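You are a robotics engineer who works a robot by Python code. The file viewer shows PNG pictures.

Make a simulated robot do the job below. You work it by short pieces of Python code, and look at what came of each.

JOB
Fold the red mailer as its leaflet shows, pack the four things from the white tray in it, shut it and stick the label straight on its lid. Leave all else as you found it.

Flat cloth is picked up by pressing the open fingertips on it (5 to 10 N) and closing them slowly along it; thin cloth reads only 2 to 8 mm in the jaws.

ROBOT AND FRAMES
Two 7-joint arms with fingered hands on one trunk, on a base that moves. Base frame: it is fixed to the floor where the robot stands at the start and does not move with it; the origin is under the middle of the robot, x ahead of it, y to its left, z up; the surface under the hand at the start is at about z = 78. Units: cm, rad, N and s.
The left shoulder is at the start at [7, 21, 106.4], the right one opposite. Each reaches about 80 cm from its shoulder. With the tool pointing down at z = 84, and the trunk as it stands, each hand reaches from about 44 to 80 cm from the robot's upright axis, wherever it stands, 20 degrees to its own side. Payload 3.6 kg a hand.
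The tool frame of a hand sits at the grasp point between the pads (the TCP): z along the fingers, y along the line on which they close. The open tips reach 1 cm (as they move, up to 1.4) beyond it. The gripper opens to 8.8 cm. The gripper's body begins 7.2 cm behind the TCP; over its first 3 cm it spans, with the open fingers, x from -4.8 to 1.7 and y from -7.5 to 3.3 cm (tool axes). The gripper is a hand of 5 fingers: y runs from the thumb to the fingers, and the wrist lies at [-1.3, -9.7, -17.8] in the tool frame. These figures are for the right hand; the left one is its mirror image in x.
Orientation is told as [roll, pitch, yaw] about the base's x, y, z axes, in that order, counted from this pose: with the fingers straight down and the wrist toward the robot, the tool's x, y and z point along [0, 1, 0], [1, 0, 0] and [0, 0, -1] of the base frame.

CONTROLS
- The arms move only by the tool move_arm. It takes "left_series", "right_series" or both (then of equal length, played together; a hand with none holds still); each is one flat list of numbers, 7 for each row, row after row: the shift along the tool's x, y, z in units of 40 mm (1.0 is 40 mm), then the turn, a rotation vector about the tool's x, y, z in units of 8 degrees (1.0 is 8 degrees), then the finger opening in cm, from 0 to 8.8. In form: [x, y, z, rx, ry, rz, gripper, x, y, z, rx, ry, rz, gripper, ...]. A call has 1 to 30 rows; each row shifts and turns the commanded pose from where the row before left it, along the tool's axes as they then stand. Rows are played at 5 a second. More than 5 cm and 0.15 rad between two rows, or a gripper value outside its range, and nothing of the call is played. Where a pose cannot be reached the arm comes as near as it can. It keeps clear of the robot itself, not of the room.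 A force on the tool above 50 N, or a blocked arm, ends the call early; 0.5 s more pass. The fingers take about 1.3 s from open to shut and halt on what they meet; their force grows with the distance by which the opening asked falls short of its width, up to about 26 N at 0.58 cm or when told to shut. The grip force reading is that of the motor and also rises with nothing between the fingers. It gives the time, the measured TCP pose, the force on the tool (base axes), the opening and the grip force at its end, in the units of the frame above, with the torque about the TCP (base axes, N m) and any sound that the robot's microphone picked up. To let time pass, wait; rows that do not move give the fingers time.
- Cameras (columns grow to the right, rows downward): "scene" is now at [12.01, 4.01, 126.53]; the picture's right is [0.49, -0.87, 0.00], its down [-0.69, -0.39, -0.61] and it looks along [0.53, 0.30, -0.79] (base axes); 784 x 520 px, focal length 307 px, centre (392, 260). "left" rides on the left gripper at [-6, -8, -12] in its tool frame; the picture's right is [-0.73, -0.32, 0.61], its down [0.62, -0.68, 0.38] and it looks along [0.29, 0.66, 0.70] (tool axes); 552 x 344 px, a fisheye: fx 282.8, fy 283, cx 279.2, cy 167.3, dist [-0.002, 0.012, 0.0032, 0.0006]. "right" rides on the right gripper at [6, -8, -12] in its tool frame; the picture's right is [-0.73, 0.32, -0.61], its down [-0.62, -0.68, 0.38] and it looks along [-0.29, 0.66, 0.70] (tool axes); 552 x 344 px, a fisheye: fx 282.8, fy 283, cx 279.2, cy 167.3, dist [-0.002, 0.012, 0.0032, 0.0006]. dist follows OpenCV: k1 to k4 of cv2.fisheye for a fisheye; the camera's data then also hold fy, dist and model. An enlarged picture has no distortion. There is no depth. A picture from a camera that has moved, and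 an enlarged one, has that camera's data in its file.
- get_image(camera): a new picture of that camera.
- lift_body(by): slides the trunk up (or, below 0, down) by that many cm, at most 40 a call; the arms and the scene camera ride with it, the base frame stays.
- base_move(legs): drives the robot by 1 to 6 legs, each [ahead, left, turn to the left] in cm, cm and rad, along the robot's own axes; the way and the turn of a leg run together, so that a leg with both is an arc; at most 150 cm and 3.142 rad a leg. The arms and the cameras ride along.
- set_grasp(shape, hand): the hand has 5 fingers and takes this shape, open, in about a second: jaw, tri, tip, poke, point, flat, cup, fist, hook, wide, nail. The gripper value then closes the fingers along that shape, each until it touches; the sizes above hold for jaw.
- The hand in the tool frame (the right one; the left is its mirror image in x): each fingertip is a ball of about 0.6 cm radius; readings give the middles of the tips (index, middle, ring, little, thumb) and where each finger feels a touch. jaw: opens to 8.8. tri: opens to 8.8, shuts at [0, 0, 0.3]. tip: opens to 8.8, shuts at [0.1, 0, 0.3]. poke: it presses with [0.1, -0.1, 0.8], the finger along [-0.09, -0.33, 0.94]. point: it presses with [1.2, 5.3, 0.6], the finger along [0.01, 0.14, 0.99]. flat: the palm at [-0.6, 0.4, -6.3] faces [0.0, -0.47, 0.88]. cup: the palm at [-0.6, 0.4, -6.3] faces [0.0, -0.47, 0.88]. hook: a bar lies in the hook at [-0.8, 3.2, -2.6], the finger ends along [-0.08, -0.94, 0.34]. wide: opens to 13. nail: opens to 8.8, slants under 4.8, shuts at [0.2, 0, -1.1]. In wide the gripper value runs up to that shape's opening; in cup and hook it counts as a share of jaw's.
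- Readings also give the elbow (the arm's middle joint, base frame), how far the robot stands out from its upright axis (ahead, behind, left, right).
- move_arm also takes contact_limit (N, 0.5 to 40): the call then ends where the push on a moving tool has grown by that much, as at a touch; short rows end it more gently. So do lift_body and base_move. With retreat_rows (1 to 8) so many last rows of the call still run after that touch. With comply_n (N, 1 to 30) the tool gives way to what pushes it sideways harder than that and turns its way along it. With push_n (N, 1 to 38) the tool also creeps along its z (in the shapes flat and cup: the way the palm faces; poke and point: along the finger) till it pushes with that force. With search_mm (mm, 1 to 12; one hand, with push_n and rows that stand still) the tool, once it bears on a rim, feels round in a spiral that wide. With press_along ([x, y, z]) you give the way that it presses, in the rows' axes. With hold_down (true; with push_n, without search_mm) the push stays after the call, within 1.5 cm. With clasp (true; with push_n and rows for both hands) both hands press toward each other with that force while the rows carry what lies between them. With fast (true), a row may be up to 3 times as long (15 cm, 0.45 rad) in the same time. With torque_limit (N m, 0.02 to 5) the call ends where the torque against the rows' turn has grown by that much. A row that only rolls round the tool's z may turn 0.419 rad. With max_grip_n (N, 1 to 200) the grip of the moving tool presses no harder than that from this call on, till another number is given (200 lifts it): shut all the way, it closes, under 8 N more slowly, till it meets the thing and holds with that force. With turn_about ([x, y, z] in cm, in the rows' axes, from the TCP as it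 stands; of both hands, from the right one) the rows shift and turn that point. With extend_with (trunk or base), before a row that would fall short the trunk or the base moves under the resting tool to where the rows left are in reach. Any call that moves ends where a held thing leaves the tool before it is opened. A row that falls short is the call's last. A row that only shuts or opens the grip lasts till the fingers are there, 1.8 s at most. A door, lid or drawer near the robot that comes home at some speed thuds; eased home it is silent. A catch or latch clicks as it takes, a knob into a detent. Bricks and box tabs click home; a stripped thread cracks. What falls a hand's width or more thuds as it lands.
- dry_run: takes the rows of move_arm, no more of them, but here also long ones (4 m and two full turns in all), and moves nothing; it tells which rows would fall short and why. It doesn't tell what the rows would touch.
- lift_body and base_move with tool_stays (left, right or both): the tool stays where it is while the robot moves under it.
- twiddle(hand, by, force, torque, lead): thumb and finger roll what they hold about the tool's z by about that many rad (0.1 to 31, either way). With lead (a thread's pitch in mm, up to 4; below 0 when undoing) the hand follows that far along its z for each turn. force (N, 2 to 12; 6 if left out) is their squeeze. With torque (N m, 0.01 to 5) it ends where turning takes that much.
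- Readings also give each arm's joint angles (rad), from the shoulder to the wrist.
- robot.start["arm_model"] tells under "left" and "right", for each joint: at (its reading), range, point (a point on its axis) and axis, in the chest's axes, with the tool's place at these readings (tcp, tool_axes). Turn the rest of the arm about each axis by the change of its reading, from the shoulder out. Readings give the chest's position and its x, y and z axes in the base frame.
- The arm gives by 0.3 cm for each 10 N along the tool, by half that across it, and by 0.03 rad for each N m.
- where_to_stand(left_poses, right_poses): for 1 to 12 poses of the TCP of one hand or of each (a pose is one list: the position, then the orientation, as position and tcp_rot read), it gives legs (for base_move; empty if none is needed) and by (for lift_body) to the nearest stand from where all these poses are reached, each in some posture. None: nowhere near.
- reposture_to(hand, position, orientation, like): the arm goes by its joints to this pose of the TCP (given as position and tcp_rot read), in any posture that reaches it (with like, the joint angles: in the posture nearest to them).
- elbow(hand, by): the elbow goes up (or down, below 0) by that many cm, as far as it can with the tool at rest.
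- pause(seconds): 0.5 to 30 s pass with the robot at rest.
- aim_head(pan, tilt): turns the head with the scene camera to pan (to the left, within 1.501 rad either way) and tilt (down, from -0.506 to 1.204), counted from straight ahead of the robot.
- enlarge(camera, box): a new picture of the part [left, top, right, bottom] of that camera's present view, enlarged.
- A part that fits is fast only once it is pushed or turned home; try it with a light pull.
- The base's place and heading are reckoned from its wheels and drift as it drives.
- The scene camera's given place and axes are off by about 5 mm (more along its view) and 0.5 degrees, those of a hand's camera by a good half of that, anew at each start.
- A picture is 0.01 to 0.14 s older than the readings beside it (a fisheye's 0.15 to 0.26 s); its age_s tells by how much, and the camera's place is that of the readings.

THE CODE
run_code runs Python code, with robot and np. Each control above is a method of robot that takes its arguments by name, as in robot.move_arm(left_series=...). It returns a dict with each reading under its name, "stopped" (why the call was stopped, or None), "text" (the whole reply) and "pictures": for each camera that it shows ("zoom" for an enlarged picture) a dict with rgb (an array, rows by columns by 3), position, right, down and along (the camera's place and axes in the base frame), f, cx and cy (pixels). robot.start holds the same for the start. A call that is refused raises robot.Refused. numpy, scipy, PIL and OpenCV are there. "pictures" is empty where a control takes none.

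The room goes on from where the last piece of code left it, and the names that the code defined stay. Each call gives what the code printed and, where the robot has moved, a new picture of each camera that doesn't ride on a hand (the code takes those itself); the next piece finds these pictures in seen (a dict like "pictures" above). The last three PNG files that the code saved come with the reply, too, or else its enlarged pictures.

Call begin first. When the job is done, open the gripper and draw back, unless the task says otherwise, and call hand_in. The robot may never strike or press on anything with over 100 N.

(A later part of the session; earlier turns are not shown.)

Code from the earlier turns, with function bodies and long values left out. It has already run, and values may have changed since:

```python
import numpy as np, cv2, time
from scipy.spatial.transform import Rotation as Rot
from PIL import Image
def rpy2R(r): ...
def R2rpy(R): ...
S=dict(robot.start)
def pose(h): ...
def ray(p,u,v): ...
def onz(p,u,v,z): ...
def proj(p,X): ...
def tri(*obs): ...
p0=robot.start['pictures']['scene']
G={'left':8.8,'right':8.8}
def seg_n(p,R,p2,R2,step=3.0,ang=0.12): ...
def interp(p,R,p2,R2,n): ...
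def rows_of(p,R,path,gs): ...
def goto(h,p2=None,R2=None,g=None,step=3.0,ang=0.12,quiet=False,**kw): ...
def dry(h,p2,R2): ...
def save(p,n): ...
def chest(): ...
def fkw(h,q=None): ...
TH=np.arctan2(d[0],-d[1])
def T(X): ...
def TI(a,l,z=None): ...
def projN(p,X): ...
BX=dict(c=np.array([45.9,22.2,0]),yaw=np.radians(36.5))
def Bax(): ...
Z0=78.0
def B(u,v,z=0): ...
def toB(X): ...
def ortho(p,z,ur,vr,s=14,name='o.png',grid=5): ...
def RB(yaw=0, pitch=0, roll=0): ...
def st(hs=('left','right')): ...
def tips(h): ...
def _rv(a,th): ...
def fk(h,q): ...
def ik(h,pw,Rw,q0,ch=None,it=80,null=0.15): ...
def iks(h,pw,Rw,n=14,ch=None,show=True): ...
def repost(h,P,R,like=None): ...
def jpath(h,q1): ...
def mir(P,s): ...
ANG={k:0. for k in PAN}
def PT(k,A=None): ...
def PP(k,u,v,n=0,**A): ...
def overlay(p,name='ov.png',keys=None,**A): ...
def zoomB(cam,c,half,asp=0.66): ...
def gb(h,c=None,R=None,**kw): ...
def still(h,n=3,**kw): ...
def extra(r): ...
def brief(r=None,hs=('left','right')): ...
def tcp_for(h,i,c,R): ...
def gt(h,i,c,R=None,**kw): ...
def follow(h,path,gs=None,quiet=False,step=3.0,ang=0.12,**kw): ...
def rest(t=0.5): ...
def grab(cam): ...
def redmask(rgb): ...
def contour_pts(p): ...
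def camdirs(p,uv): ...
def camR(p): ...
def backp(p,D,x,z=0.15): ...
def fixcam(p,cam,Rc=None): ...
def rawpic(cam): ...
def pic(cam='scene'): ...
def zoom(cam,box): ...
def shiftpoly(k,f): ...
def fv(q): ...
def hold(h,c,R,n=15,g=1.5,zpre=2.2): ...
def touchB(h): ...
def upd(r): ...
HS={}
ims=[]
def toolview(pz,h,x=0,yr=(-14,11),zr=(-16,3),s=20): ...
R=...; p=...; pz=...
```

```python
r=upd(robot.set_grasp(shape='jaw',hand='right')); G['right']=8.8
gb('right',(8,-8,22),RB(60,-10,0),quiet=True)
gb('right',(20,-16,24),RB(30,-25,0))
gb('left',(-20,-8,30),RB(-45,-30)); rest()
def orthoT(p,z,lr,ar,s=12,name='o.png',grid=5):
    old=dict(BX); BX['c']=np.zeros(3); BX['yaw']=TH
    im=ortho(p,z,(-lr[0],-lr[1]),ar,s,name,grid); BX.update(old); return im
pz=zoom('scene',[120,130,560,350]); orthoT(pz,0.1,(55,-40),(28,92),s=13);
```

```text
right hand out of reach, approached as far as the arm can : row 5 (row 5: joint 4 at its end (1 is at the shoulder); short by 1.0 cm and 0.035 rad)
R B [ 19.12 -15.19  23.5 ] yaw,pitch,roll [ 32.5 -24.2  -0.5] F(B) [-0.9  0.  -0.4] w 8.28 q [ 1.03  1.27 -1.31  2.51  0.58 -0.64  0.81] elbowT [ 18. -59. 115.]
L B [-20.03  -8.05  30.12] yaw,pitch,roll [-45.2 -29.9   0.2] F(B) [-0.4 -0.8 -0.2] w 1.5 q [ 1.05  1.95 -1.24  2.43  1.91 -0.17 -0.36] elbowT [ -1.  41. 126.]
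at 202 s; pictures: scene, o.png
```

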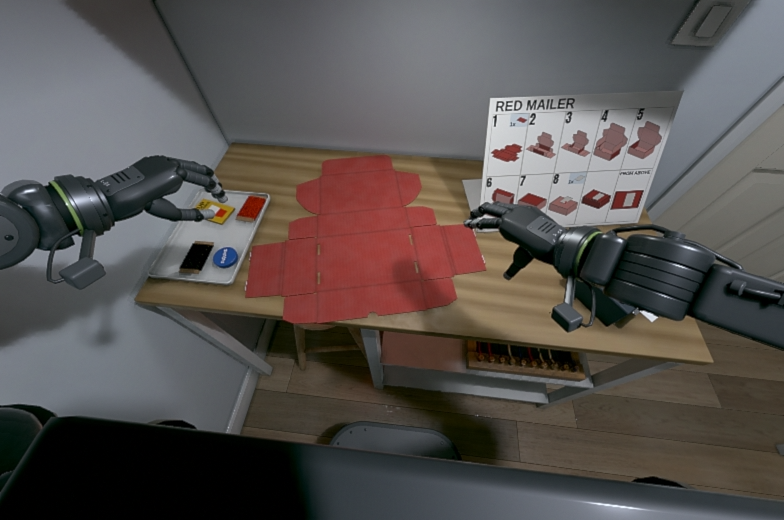

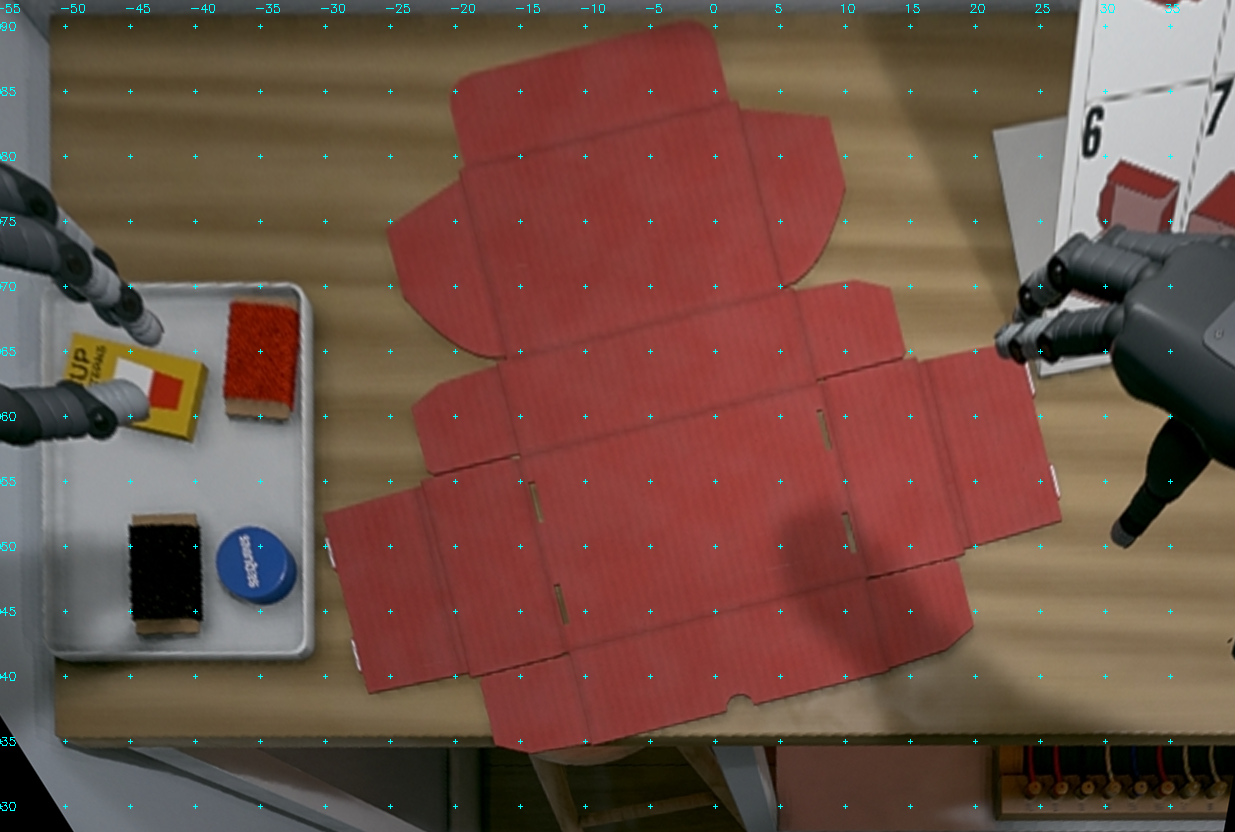

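```python
def locate(p=None,apply=True,tol=2.0):
    p=zoomB('scene',(0,0,0),18) if p is None else p
    s=20; im=ortho(p,0.15,(-16,16),(-10,10),s=s,name=None,grid=0); m=(~redmask(im)).astype(np.uint8)
    n,lab,stt,ce=cv2.connectedComponentsWithStats(m); A=[];Bm=[]
    for i in range(1,n):
        w,hh=stt[i,2]/s,stt[i,3]/s
        if 2.5<hh<3.7 and w<1.1:
            c=np.array([(stt[i,0]+(stt[i,2]-1)/2)/s-16,10-(stt[i,1]+(stt[i,3]-1)/2)/s]); e=np.sign(c)*[11.39,4.06]
            if np.linalg.norm(c-e)<tol: A.append(e);Bm.append(c)
    A=np.array(A);Bm=np.array(Bm)
    if len(A)<2: print('slots found',Bm); return
    a=A-A.mean(0);b=Bm-Bm.mean(0); th=np.arctan2((a[:,0]*b[:,1]-a[:,1]*b[:,0]).sum(),(a*b).sum()); Rm=np.array([[np.cos(th),-np.sin(th)],[np.sin(th),np.cos(th)]])
    t=Bm.mean(0)-Rm@A.mean(0); print('slots',len(A),'shift',t,'turn %.2f'%np.degrees(th),'res %.2f'%np.abs(A@Rm.T+t-Bm).max())
    if apply: BX['c']=B(t[0],t[1],0)-[0,0,Z0]; BX['yaw']+=th
def follow2(pl,pr,step=3.0,ang=0.12,quiet=False,**kw):
    cur={h:pose(h) for h in('left','right')}; full={'left':[],'right':[]}; a=dict(cur)
    for wl,wr in zip(pl,pr):
        w={'left':wl,'right':wr}; n=max(seg_n(*a[h],*w[h],step,ang) for h in w)
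        for h in w: full[h]+=interp(*a[h],*w[h],n); a[h]=w[h]
    while full['left']:
        ser={}
        for h in full:
            ch,full[h]=full[h][:30],full[h][30:]; ser[h+'_series']=rows_of(*cur[h],ch,[G[h]]*len(ch)); cur[h]=ch[-1]
        r=upd(robot.move_arm(**ser,**kw))
        if r['stopped']: break
    if not quiet or r['stopped']: brief(r)
    return r
locate()
print(T(BX['c']),np.degrees(BX['yaw']-TH))
G['left']=G['right']=8
follow2([(B(-15,0,8),RB(-50,0))],[(B(15,0,8),RB(35,0))])
follow2([(B(-15,0,1.8),RB(-50,0))],[(B(15,0,1.8),RB(35,0))],quiet=True)
r=upd(robot.move_arm(left_series=[0,0,0,0,0,0,8]*8,right_series=[0,0,0,0,0,0,8]*8,push_n=4)); brief(r)
def carry(h,c2,yaw2,P0,c1,yaw1):
    Q=Rot.from_euler('z',yaw2-yaw1).as_matrix(); return (c2+Q@(P0[0]-c1),Q@P0[1])
c1,y1=BX['c'].copy(),BX['yaw']; W=[(TI(49,1.2),TH+np.radians(10)),(TI(47,-3),TH)]
r=follow2([carry('left',c,y,pose('left'),c1,y1) for c,y in W],[carry('right',c,y,pose('right'),c1,y1) for c,y in W],step=0.5,push_n=4)
BX['c'],BX['yaw']=W[-1]
follow2([(pose('left')[0]+[0,0,5],pose('left')[1]),(B(-22,0,14),RB(-40,-15))],[(pose('right')[0]+[0,0,5],pose('right')[1]),(B(22,0,14),RB(40,-15))],quiet=True)
rest(); locate(tol=3); overlay(zoomB('scene',(0,6,0),36)); print(T(BX['c']),np.degrees(BX['yaw']-TH))
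```

```text
slots 4 shift [-0.08  0.51] turn 1.39 res 0.01
[52.21  1.72  0.  ] 13.990064417680179
L B [-15.25   0.46   7.95] yaw,pitch,roll [-49.8  -0.    0.1] F(B) [0.9 0.  0.1] w 7.89 q [ 0.75  1.16 -1.11  1.86  1.15 -0.72  0.05] elbowT [ 18.  38. 111.]
R B [15.03 -0.2   8.19] yaw,pitch,roll [34.6  0.1  0.1] F(B) [ 0.1  0.  -0.9] w 8.02 q [ 1.19  0.55 -1.56  1.55  1.08 -0.75  0.27] elbowT [ 33. -44. 110.]
    left_mean force : [-0.4, 0.44, 2.01]
    left_touch : [None, [0.77, 4.68, 0.97], None, None, None]
    right_mean force : [0.77, -0.48, 2.44]
    right_touch : [None, [-0.79, 4.84, 1.07], None, None, None]
L B [-14.73  -0.13   1.23] yaw,pitch,roll [-49.7  -0.6   0.2] F(B) [-1.8  0.   4.8] w 7.9 q [ 0.65  1.07 -1.15  1.74  1.05 -0.59  0.04] elbowT [ 18.  37. 108.]
R B [14.98 -0.03  1.29] yaw,pitch,roll [35.1 -0.4 -0.1] F(B) [1.  0.6 3.5] w 8.03 q [ 1.09  0.48 -1.6   1.38  1.05 -0.6   0.21] elbowT [ 33. -42. 107.]
    left_touch : [None, [0.57, 5.09, 0.95], None, None, [0.0, -4.55, 0.89]]
    right_touch : [None, [-0.72, 4.75, 1.02], None, None, None]
L B [-11.22  -2.82   1.09] yaw,pitch,roll [-63.9  -0.3  -0.2] F(B) [-3.1  1.3  2.7] w 8.14 q [ 0.7   1.02 -1.2   1.76  1.22 -0.63 -0.25] elbowT [ 19.  36. 107.]
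R B [17.79 -9.94  1.25] yaw,pitch,roll [21.2 -0.1 -0.3] F(B) [0.2 0.9 4.3] w 8.01 q [ 0.87  0.75 -1.48  1.87  0.51 -0.83  0.77] elbowT [ 26. -50. 105.]
slots found []
[47. -3.  0.] 0.0
at 216 s; pictures: scene, ov.png
```

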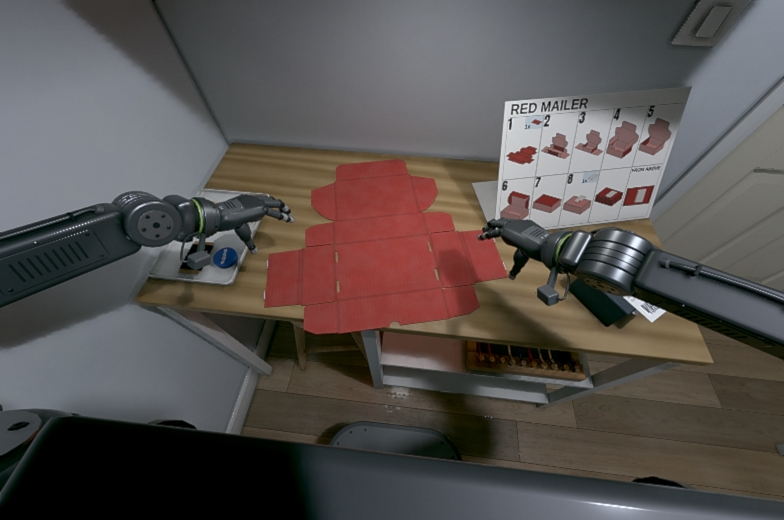

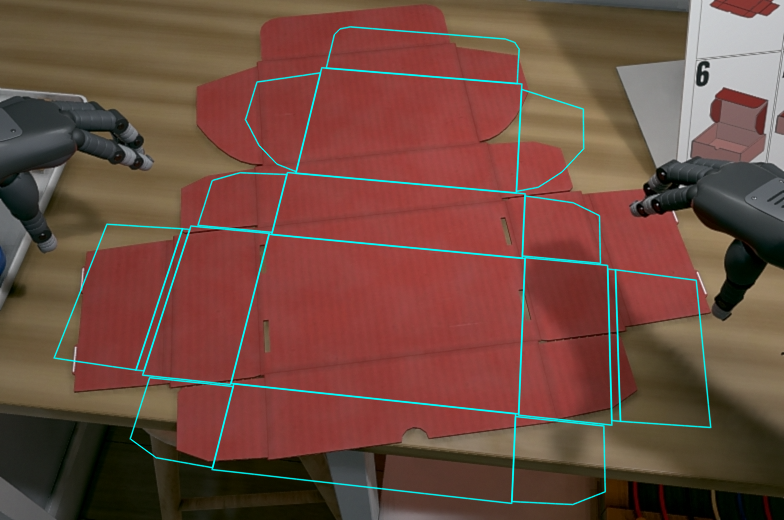

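```python
pz_old=pz
gb('right',(20,-12,18),RB(30,-25),quiet=True); rest()
pz=zoom('scene',[240,80,720,350]); orthoT(pz,0.1,(30,-75),(28,92),s=11);
def corners_leaf(p): pass
ps=pic(); 
p0c=fixcam(p0,'scene')
print('start',T(onz(p0c,522,224,78)),T(onz(p0c,702,211,78)))
print('now',T(onz(ps,650,227,78)))
```

```text
start [ 63.51 -25.63  78.  ] [ 71.51 -67.57  78.  ]
now [ 70.16 -69.32  78.  ]
at 218 s; pictures: scene, o.png
```

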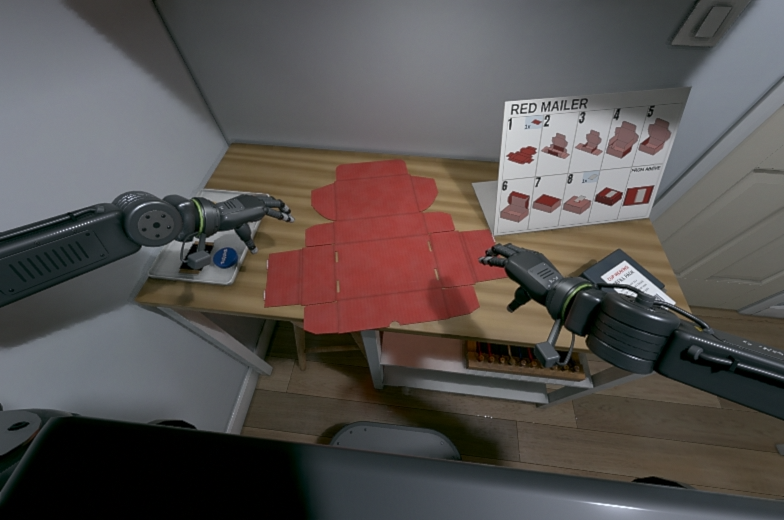

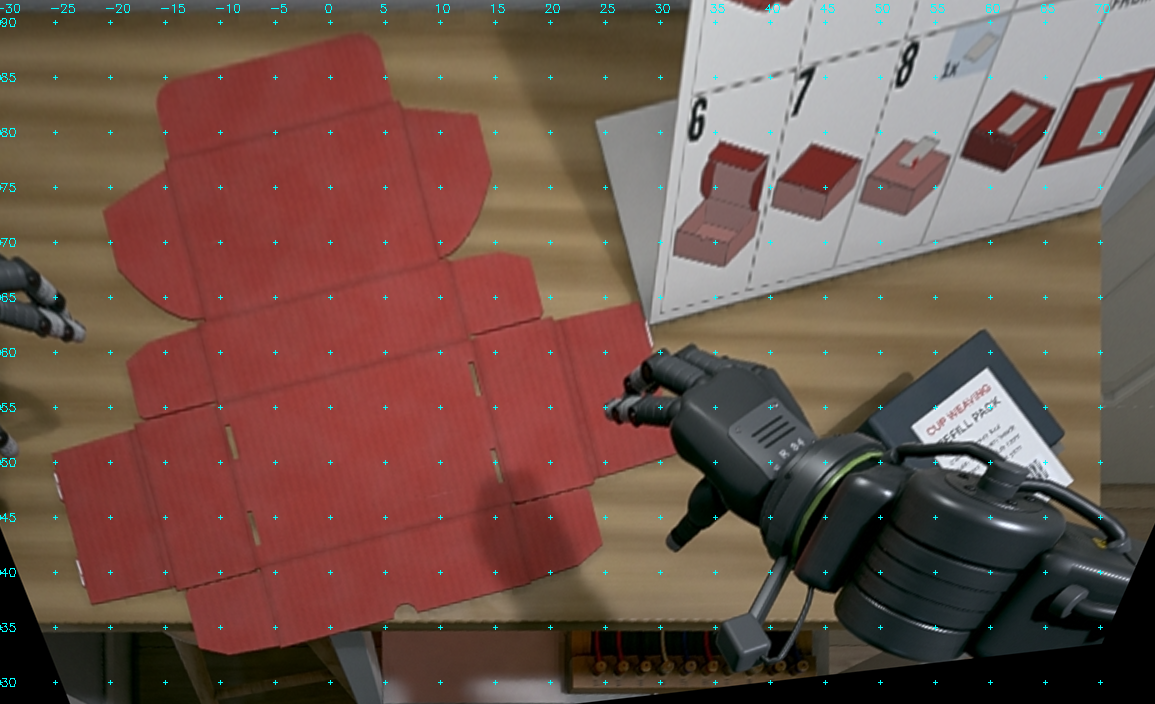

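```python
BX['c']=TI(50.8,-3.1); BX['yaw']=TH+np.radians(14.5); locate()
def shape(h,s,g=None):
    r=upd(robot.set_grasp(shape=s,hand=h)); G[h]=13 if s=='wide' else 8.8
    if g is not None: goto(h,g=g,quiet=True)
shape('left','flat'); shape('right','flat')
def Pt(h,i,c,R): return (tcp_for(h,i,c,R),R)
RL,RR=RB(-45,-5),RB(30,-5)
follow2([Pt('left',1,(-10,0,6),RL)],[Pt('right',1,(16,0,6),RR)])
follow2([Pt('left',1,(-10,0,1.5),RL)],[Pt('right',1,(16,0,1.5),RR)],quiet=True)
def down(h): return [float(x) for x in pose(h)[1].T@np.array([0,0,-1.])]
print(down('left'),down('right'))
r=upd(robot.move_arm(left_series=[0,0,0,0,0,0,8.8]*8,right_series=[0,0,0,0,0,0,8.8]*8,push_n=4,press_along=down('right'))); brief(r); print(tips('left'),tips('right'))
c1,y1=BX['c'].copy(),BX['yaw']; W=[(c1+TI(-1.5,0.5),y1-np.radians(4))]
r=follow2([carry('left',c,y,pose('left'),c1,y1) for c,y in W],[carry('right',c,y,pose('right'),c1,y1) for c,y in W],step=0.3,push_n=4,press_along=down('right'))
BX['c'],BX['yaw']=W[-1]; rest()
overlay(zoomB('scene',(0,6,0),36));
```

```text
slots 4 shift [-0.03 -0.04] turn -0.08 res 0.02
L B [-15.49  -6.87   3.62] yaw,pitch,roll [-45.   -4.8  -0.2] F(B) [ 0.5  0.1 -0.2] w 0.0 q [ 0.36  1.16 -1.02  2.16  0.45 -0.69  0.66] elbowT [ 13.  38. 107.]
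R B [19.32 -7.59  4.33] yaw,pitch,roll [29.5 -5.1  0.1] F(B) [ 0.4 -0.6 -0.1] w 0.0 q [ 0.97  0.96 -1.52  1.89  0.78 -0.56  0.44] elbowT [ 24. -54. 109.]
[-0.004980631737735981, -0.0878864653028853, 0.996118046480465] [0.000996217720434893, -0.0868902910275923, 0.996217388362296]
    left_mean force : [-0.29, 0.21, 0.7]
    left_touch : [None, [0.89, 8.88, -1.38], None, None, None]
    right_mean force : [-0.25, -0.57, 0.87]
    right_touch : [None, [-0.92, 9.0, -1.28], None, None, None]
L B [-15.58  -6.54  -1.84] yaw,pitch,roll [-44.9  -5.2   0.3] F(B) [ 0.  -0.1  0.7] w 8.07 q [ 0.29  1.06 -1.03  2.    0.33 -0.59  0.66] elbowT [ 13.  37. 105.]
R B [19.64 -8.05 -1.76] yaw,pitch,roll [30.  -5.4 -0.1] F(B) [ 1.1 -2.1  2.6] w 8.04 q [ 0.87  0.9  -1.56  1.74  0.69 -0.42  0.44] elbowT [ 24. -53. 107.]
[[ -9.4   -1.78   0.94]
 [-10.01   0.35   0.66]
 [-11.76   1.11   0.94]
 [-14.63   0.95   1.8 ]
 [ -9.89  -5.91   2.56]] [[14.82 -1.76  1.36]
 [15.96 -0.02  0.75]
 [17.98  0.14  1.03]
 [20.55 -0.49  2.03]
 [14.51 -5.97  2.68]]
    left_touch : [None, [0.93, 8.84, -1.29], None, None, None]
    right_touch : [None, [-0.91, 9.04, -1.41], [-2.87, 8.18, -1.5], None, None]
L B [-16.82  -6.74  -1.92] yaw,pitch,roll [-48.9  -5.8   0.2] F(B) [1.2 0.5 3.7] w 0.0 q [ 0.32  1.11 -1.08  1.98  0.41 -0.48  0.57] elbowT [ 13.  37. 106.]
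R B [ 18.22 -10.75  -2.  ] yaw,pitch,roll [26.  -5.6  0.3] F(B) [0.5 1.5 4. ] w 8.04 q [ 0.7   0.92 -1.43  1.85  0.46 -0.53  0.63] elbowT [ 21. -53. 105.]
at 229 s; pictures: scene, ov.png
```

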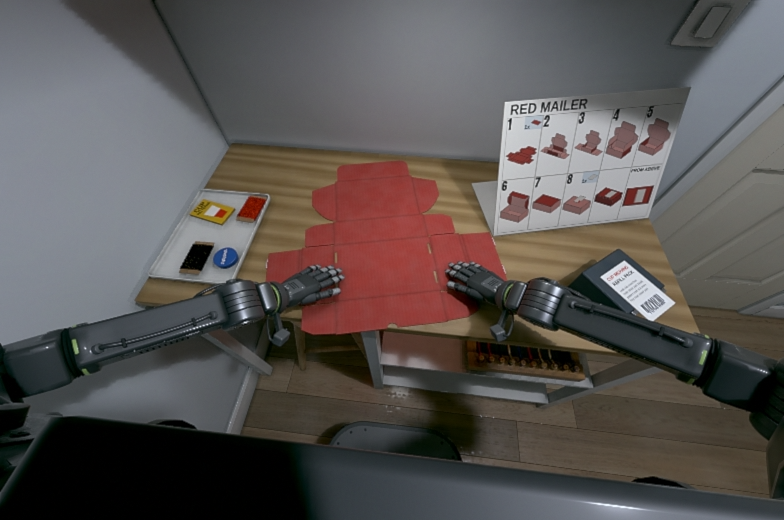

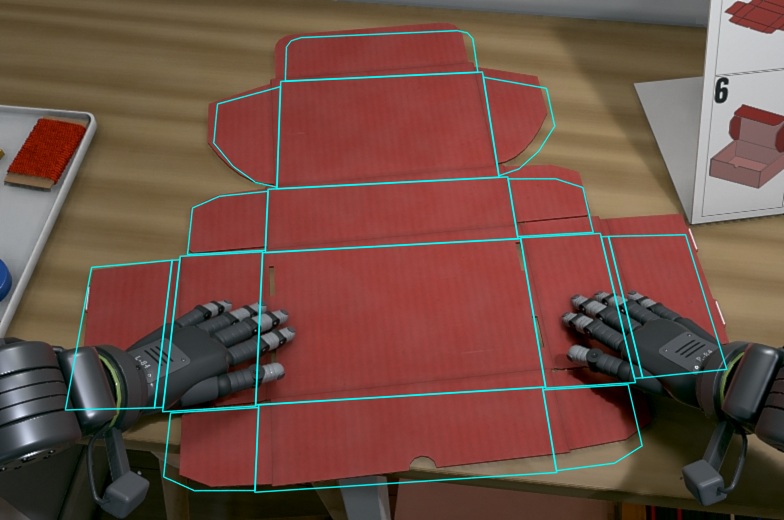

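```python
follow2([(pose('left')[0]+[0,0,4],pose('left')[1]),(B(-22,-6,12),RB(-40,-15))],[(pose('right')[0]+[0,0,4],pose('right')[1]),(B(22,-4,12),RB(40,-10))],quiet=True)
shape('left','nail',4.6); shape('right','jaw',5)
BX['c']=BX['c']+TI(0.8,-0.3); BX['yaw']+=np.radians(2.5); rest(); locate()
print(T(BX['c']),np.degrees(BX['yaw']-TH)); print('edge at u=-10',T(B(-10,-15.1,0)),T(B(-11.7,-15.1,0)))
gb('right',(4,3,8),RB(70,0),quiet=True)
hold('right',(4,3),RB(70,0),15,g=5)
RL=RB(-25,-25)
gt('left',4,(-10,-17.5,4),RL); gt('left',4,(-10,-17.2,-0.9),RL,step=1); print(tips('left'),T(B(*tips('left')[4])))
rest(); overlay(zoomB('left',(-9,-14,0),7),'z.png');
```

```text
slots 4 shift [0.09 0.19] turn 0.34 res 0.02
[50.26 -2.93  0.  ] 13.252982610543532
edge at u=-10 [33.27  3.34 78.  ] [32.88  4.99 78.  ]
    right_touch : [[0.83, 3.31, 0.97], None, None, None, None]
   STOP: stopped in row 7 (right hand): the force on the tool changed by as much as was asked; the commanded pose now lies on the row's line, as far along as t
R B [3.91 3.23 1.27] yaw,pitch,roll [70.  -0.1 -0.2] F(B) [-0.8 -0.1  0.7] w 5.01 q [ 1.09  0.26 -1.52  1.08  1.67 -0.78 -0.83] elbowT [ 34. -35. 106.]
    left_mean force : [-0.24, -0.1, -0.01]
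    right_mean force : [-0.77, -1.34, 13.36]
    right_still pressing with : 15
    right_touch : [None, [-0.68, 3.04, 1.05], None, None, [0.39, -3.74, 1.02]]
R B [3.81 3.15 1.36] yaw,pitch,roll [69.9 -0.1 -0.3] F(B) [-0.2 -1.7 16.6] w 5.21 q [ 1.08  0.25 -1.52  1.06  1.67 -0.78 -0.85] elbowT [ 34. -35. 106.]
    right_still pressing with : 15
    right_touch : [[0.78, 2.88, 0.99], [-0.62, 3.06, 1.03], None, None, [0.43, -2.64, 0.9]]
L B [ -8.59 -14.66   4.26] yaw,pitch,roll [-25.  -24.9   0.2] F(B) [-0.1 -0.1  0.6] w 4.59 q [-0.02  0.88 -1.1   2.34 -0.7  -1.06  1.35] elbowT [ 8. 33. 99.]
    right_still pressing with : 15
    right_touch : [[0.79, 2.78, 1.05], [-0.59, 3.0, 1.02], None, None, [0.41, -2.69, 0.95]]
L B [ -8.79 -14.28  -0.59] yaw,pitch,roll [-24.8 -25.3  -0.2] F(B) [-1.7 -0.9 -0.4] w 4.59 q [-0.05  0.83 -1.09  2.16 -0.8  -0.94  1.46] elbowT [ 7. 32. 98.]
[[ -7.83 -12.38   1.55]
 [-10.3  -15.79   2.9 ]
 [-11.8  -15.65   3.32]
 [-12.81 -15.57   3.82]
 [-10.1  -17.16  -0.92]] [31.24  2.97 77.08]
at 248 s; pictures: scene, z.png
```

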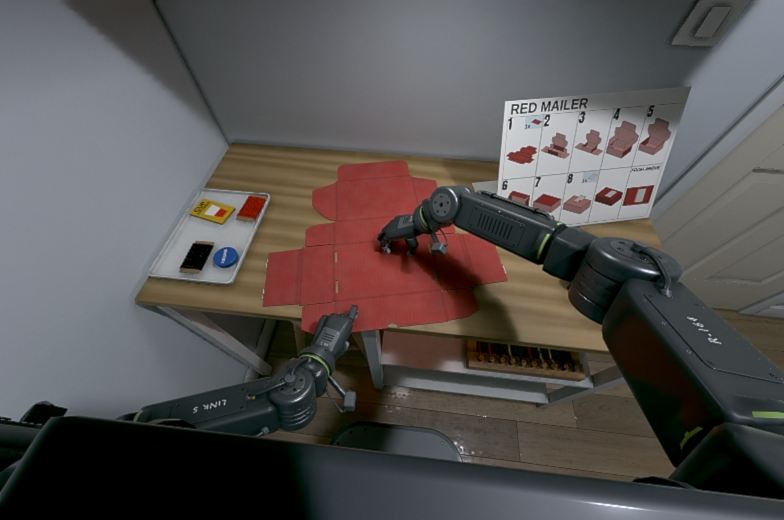

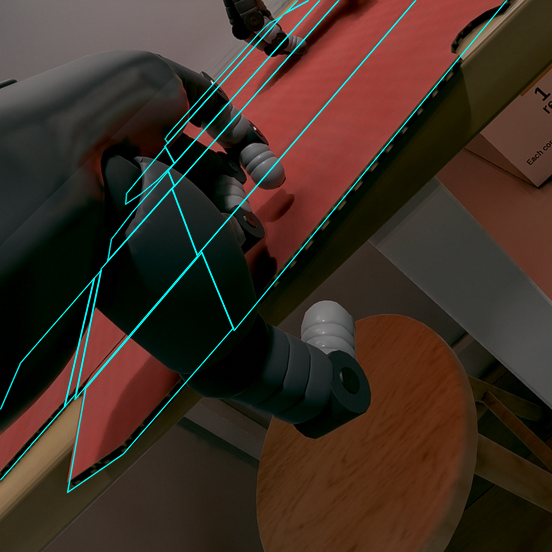

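```python
def meanF(h,t=0.6):
    r=rest(t); return np.round(np.array(r.get(h+'_mean force',S[h+'_ft_force']))@Bax(),2)
def arcF(phi,r=6.3,u=-10,off=0.72): return PP('F',u,-7.7-r,-off,F=phi)
def RLf(phi): return RB(-25,np.interp(phi,[0,90,140],[-25,-8,0]))
gt('left',4,(-10,-14.0,-0.9),RL,step=0.5,quiet=True); print(meanF('left'))
prev=0
for phi in (10,20,35,50,70,90):
    follow('left',[Pt('left',4,arcF(a),RLf(a)) for a in np.arange(prev+5,phi+1,5)],quiet=True); prev=phi
    print(phi,meanF('left'),touchB('left'))
overlay(zoomB('scene',(0,-2,2),26),'z1.png',F=90)
follow('left',[Pt('left',4,arcF(a),RLf(a)) for a in np.arange(85,29,-5)],quiet=True); print(meanF('left'),touchB('left'))
pz=zoomB('scene',(0,-2,2),26); overlay(pz,'z2.png',F=60);
```

```text
[-0.37 -1.95 -0.16]
10 [ 0.37 -2.8  -2.56] [None, None, None, None, array([-11.15, -14.81,   1.19])]
20 [ 0.07 -0.9  -3.96] [None, None, None, None, array([-10.08, -13.75,   1.87])]
35 [-1.29 -2.77 -3.79] [None, None, None, None, array([-10.19, -13.04,   3.67])]
50 [-2.92 -3.1  -3.5 ] [None, None, None, None, array([-10.18, -12.38,   4.94])]
70 [-2.45 -3.31 -3.3 ] [None, None, None, None, array([-9.74, -9.93,  5.89])]
90 [-0.38 -2.63 -2.28] [None, None, None, None, array([-9.68, -8.  ,  6.71])]
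[0.29 0.12 0.5 ] [None, None, None, None, None]
at 265 s; pictures: scene, z1.png, z2.png
```

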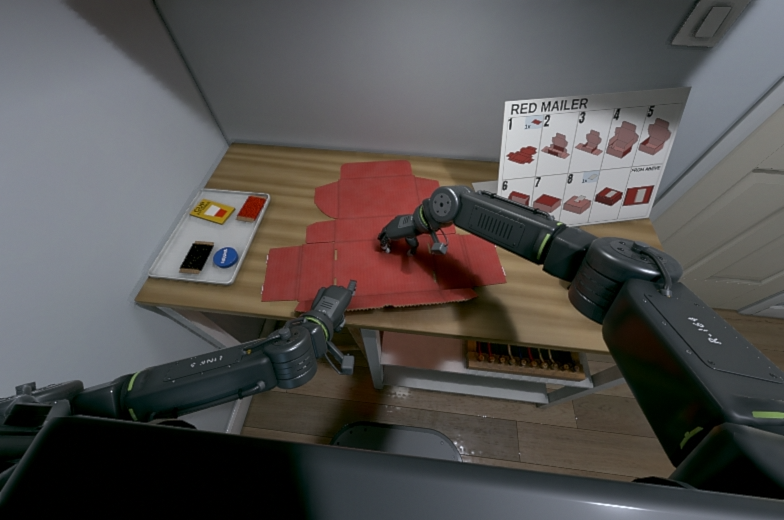

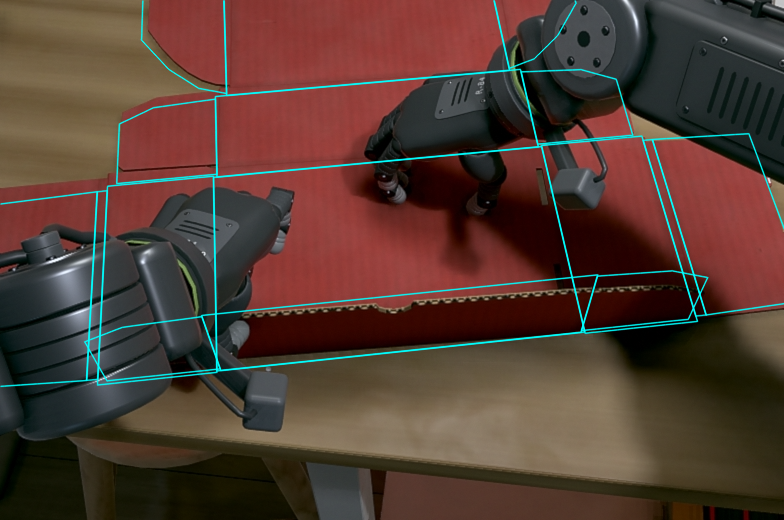

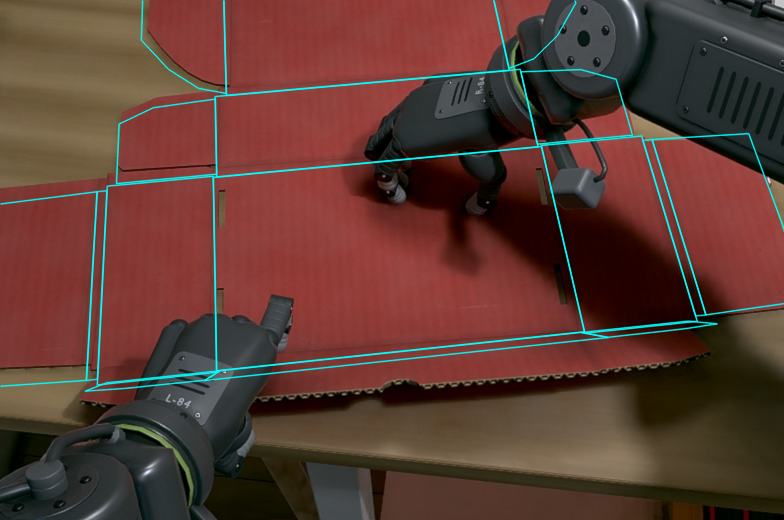

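```python
def segdist(P,q):
    a,b=P[:-1],P[1:]; t=np.clip(((q-a)*(b-a)).sum(1)/(((b-a)**2).sum(1)+1e-9),0,1); return np.linalg.norm(a+t[:,None]*(b-a)-q,axis=1).min()
def angle(p,k,edge,uvs,key=None,rng=(-30,200),set_=True):
    key=key or k; best=[]
    for a in np.arange(*rng,0.5):
        P=projN(p,[B(*PP(k,*(np.array(edge[0])*(1-s)+np.array(edge[1])*s),**{key:a})) for s in np.linspace(0,1,5)])
        best.append((np.mean([segdist(P,np.array(q,float)) for q in uvs]),a))
    e,a=min(best); print(key,'=',a,'err px %.1f'%e)
    if set_: ANG[key]=a
    return a
EF=((-11.75,-15.1),(11.75,-15.1))
locate(); angle(pz,'F',EF,[(300,397),(560,372)])
gt('left',4,arcF(30,u=-7),RLf(30),quiet=True)
follow('left',[Pt('left',4,arcF(a,u=-7,r=6.2),RLf(a)) for a in np.arange(35,131,5)],quiet=True); print(meanF('left'),touchB('left'))
pz1=zoomB('scene',(0,-2,2),26); overlay(pz1,'z1.png',F=130)
follow('left',[Pt('left',4,arcF(a,u=-7,r=6.2),RLf(a)) for a in np.arange(125,59,-5)],quiet=True); print(meanF('left'),touchB('left'))
locate(); pz=zoomB('scene',(0,-2,2),26); overlay(pz,'z2.png',F=90);
```

```text
slots found [[-11.45   4.88]]
F = 48.0 err px 1.6
[ 1.86 -3.57  3.16] [None, None, None, None, array([-7.02, -4.04,  4.84])]
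[-0.24  0.05  0.12] [None, None, None, None, None]
slots found [[-11.45   4.85]]
at 275 s; pictures: scene, z1.png, z2.png
```

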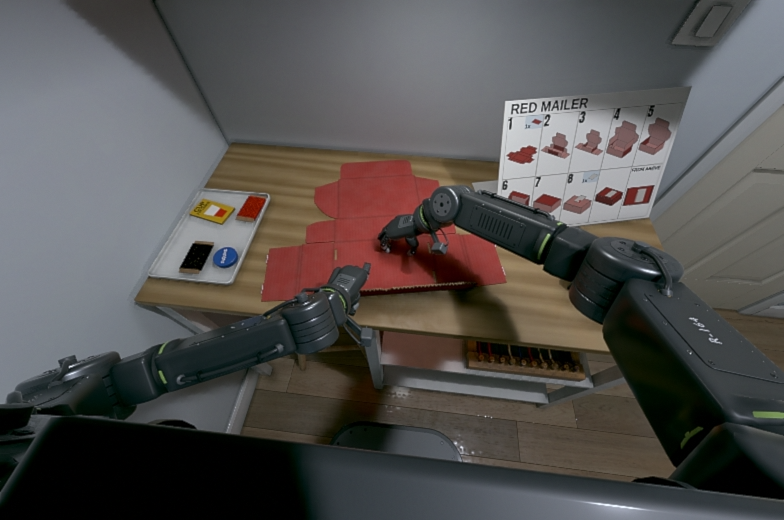

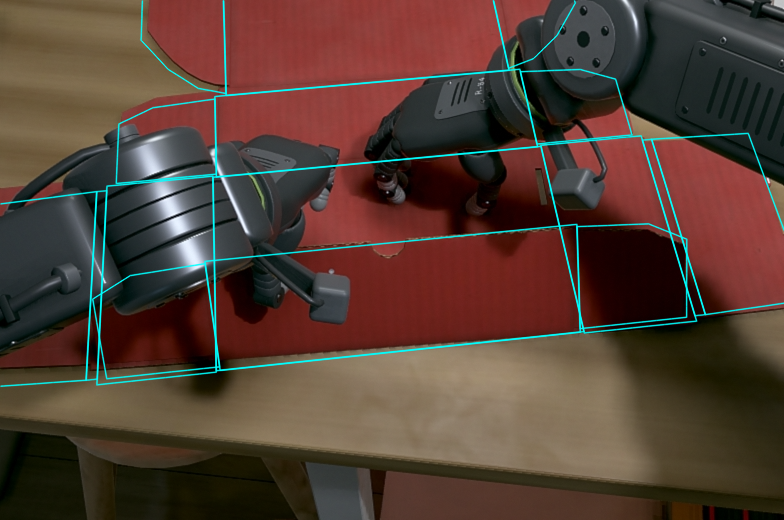

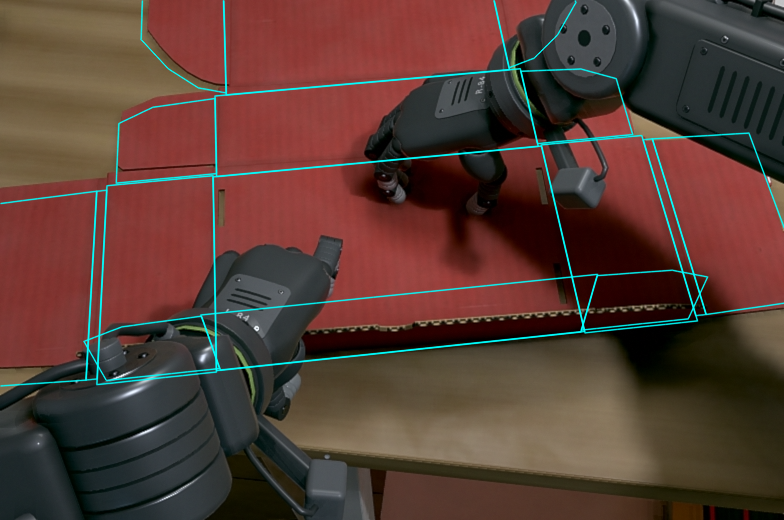

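```python
def fitpose(p,pts,apply=True):
    # pts: list of ((u,v,z) box coords, pixel)
    A=np.array([a[:2] for a,_ in pts],float); Bm=np.array([toB(onz(p,*uv,Z0+a[2]))[:2] for a,uv in pts])
    a=A-A.mean(0);b=Bm-Bm.mean(0); th=np.arctan2((a[:,0]*b[:,1]-a[:,1]*b[:,0]).sum(),(a*b).sum()); Rm=np.array([[np.cos(th),-np.sin(th)],[np.sin(th),np.cos(th)]])
    t=Bm.mean(0)-Rm@A.mean(0); print('fit shift',t,'turn %.2f'%np.degrees(th),'res %.2f'%np.abs(A@Rm.T+t-Bm).max())
    if apply: BX['c']=B(t[0],t[1],0)-[0,0,Z0]; BX['yaw']+=th
fitpose(pz,[((-11.39,4.06,.15),(221.5,208)),((11.39,4.06,.15),(542,186)),((11.39,-4.06,.15),(561,284))])
angle(pz,'F',EF,[(340,330),(560,313)]); angle(pz1,'F',EF,[(320,246),(560,226)],set_=False)
def RLf(phi): return RB(-25,np.interp(phi,[0,90,140,180],[-25,-8,-3,-3]))
follow('left',[Pt('left',4,arcF(a,u=-7,r=6.0,off=.8),RLf(a)) for a in np.arange(60,161,5)],quiet=True); print(meanF('left'),touchB('left'))
for i in range(3): print(meanF('left',1.0))
pz1=zoomB('scene',(0,-2,2),26); overlay(pz1,'z1.png',F=160)
follow('left',[Pt('left',4,arcF(a,u=-7,r=6.0,off=.8),RLf(a)) for a in np.arange(155,59,-5)],quiet=True); print(meanF('left'),touchB('left'))
pz=zoomB('scene',(0,-2,2),26); overlay(pz,'z2.png',F=90);
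```

```text
fit shift [-0.16  0.43] turn -1.86 res 0.04
F = 72.0 err px 0.3
F = 125.0 err px 1.4
[ -4.66 -17.63  32.19] [None, None, None, None, array([-6.93, -2.75,  3.4 ])]
[ -6.05 -18.32  31.71]
[ -6.   -17.41  31.62]
[ -6.09 -18.07  30.76]
    left_touch : [None, None, None, None, [0.38, -2.3, -0.52]]
    right_touch : [[0.71, 3.16, 0.92], None, None, None, [0.39, -3.42, 0.92]]
    stops so far : 1, the hardest at 53 N
   STOP: stopped in row 3 (left hand): the force on the tool passed its limit at 53 N (the readings are from after the stop); the commanded pose is now the mea
L B [-5.59  0.41  2.95] yaw,pitch,roll [-24.9  -1.1  -0.2] F(B) [-1.7 -5.7  5.8] w 4.43 q [ 0.57  0.69 -1.03  1.88  0.36 -1.11  0.83] elbowT [ 21.  29. 100.]
[ 0.04 -2.91  4.68] [None, None, None, None, array([-7.1 , -1.68,  3.66])]
at 285 s; hardest force stop 53 N; pictures: scene, z1.png, z2.png
```

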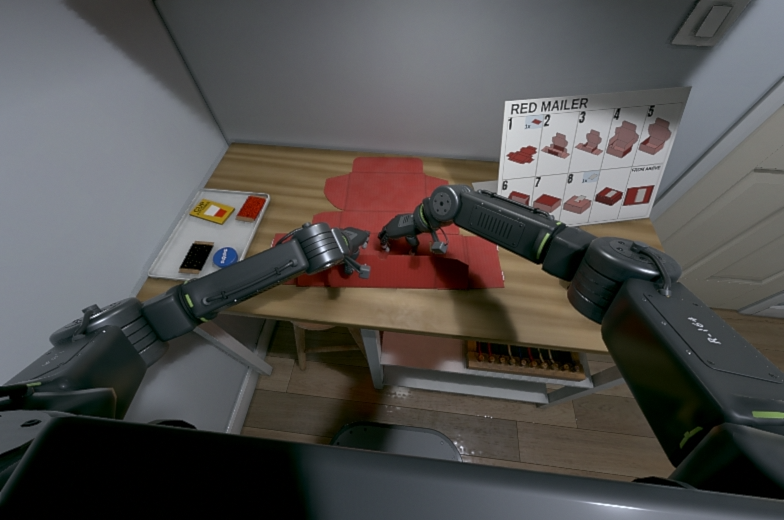

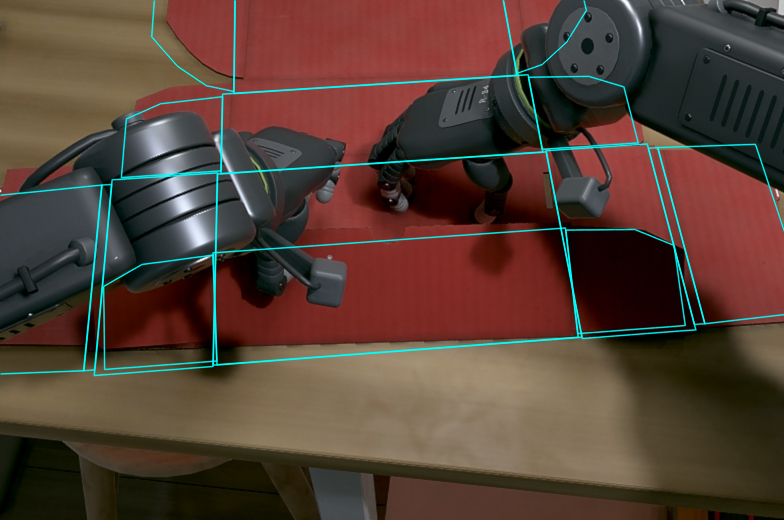

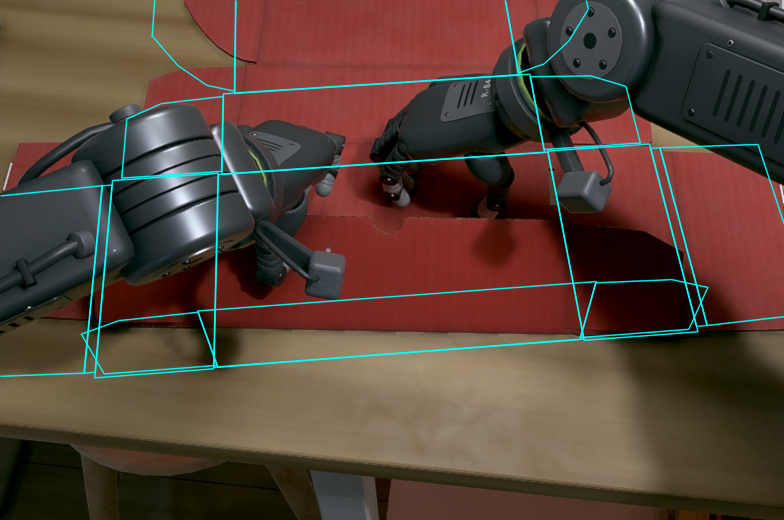

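```python
t=tips('left')[4]
follow('left',[Pt('left',4,t+d,pose('left')[1]) for d in ([0,-0.8,1.2],[0,-2.5,3],[0,-6,4],[-2,-10,4])],step=1,contact_limit=10)
gb('left',(-20,-8,14),RB(-35,-15),quiet=True)
st(); print(meanF('right'))
pz=zoomB('scene',(0,-2,2),26); overlay(pz,'z2.png',F=90);
```

```text
right_touch : [[0.75, 3.24, 0.96], None, None, None, [0.25, -3.38, 0.95]]
    stops so far : 1, the hardest at 53 N
L B [-7.57 -9.53  6.87] yaw,pitch,roll [-25.   -2.2  -0.3] F(B) [0.2 0.2 0.9] w 4.43 q [ 0.42  0.85 -1.03  2.3   0.22 -1.29  1.  ] elbowT [ 17.  33. 101.]
L B [-20.08  -8.15  13.87] yaw,pitch,roll [-35.1 -15.   -0. ] F(B) [-0.2 -0.6 -0.8] w 4.43 q [ 0.24  1.58 -0.86  2.44  0.17 -0.53  1.18] elbowT [  8.  42. 119.]
R B [3.84 3.25 1.29] yaw,pitch,roll [71.5 -0.6 -0.6] F(B) [ 1.   0.5 10.4] w 4.76 q [ 1.08  0.24 -1.5   1.05  1.66 -0.78 -0.86] elbowT [ 34. -35. 106.]
[ 1.11  1.92 10.08]
at 294 s; pictures: scene, z2.png
```

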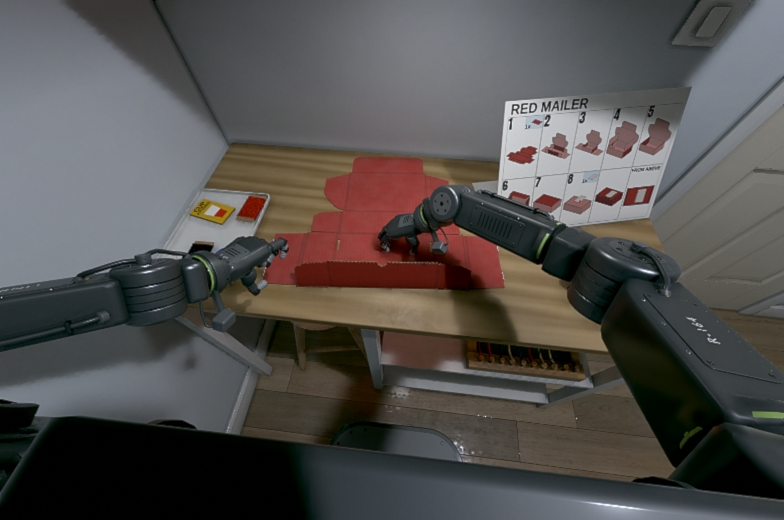

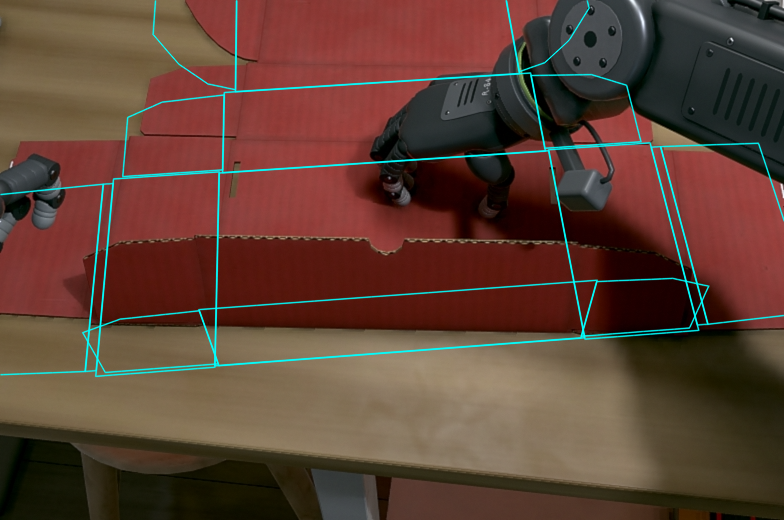

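```python
goto('right',pose('right')[0]+[0,0,10],quiet=True); gb('right',(22,-2,16),RB(45,-10),quiet=True); rest()
BX['c']=B(0.6,2.0,0)-[0,0,Z0]; BX['yaw']-=np.radians(6)
locate(); pz=zoomB('scene',(0,6,2),36); overlay(pz,'z2.png',F=100); print(T(BX['c']),np.degrees(BX['yaw']-TH))
```

```text
slots 2 shift [-0.53 -0.35] turn -0.19 res 0.00
[52.33 -2.38  0.  ] 5.205013955435136
at 298 s; pictures: scene, z2.png
```

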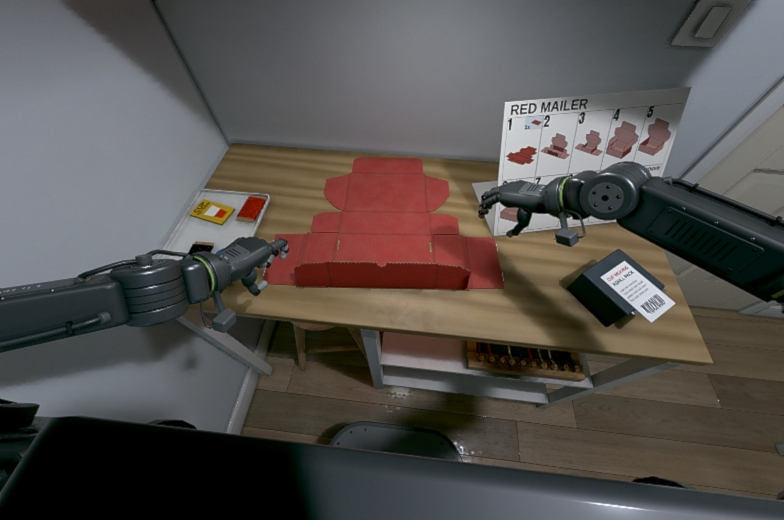

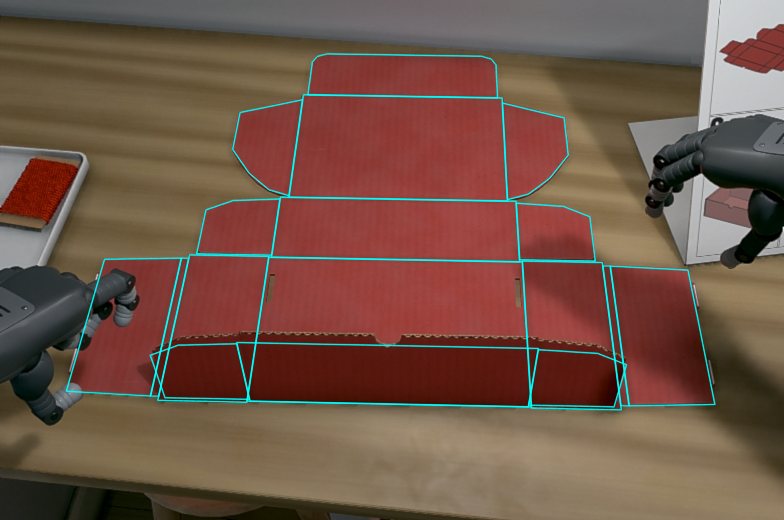

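```python
angle(pz,'F',EF,[(300,332.5),(480,336.5)])
old=dict(BX)
r=rest(10); pz2=zoomB('scene',(0,6,2),36); print(np.abs(pz2['rgb'][325:345,300:480].astype(float)-pz['rgb'][325:345,300:480]).mean())
for p in (pz,pz2): print(np.argmax((p['rgb'][320:345,300:360,1].astype(float)).mean(1)))
save(zoomB('left',(-10,-7,3),10),'z.png')
```

```text
F = 185.0 err px 0.2
1.1837037037037037
13
13
at 308 s; pictures: scene, z.png
```

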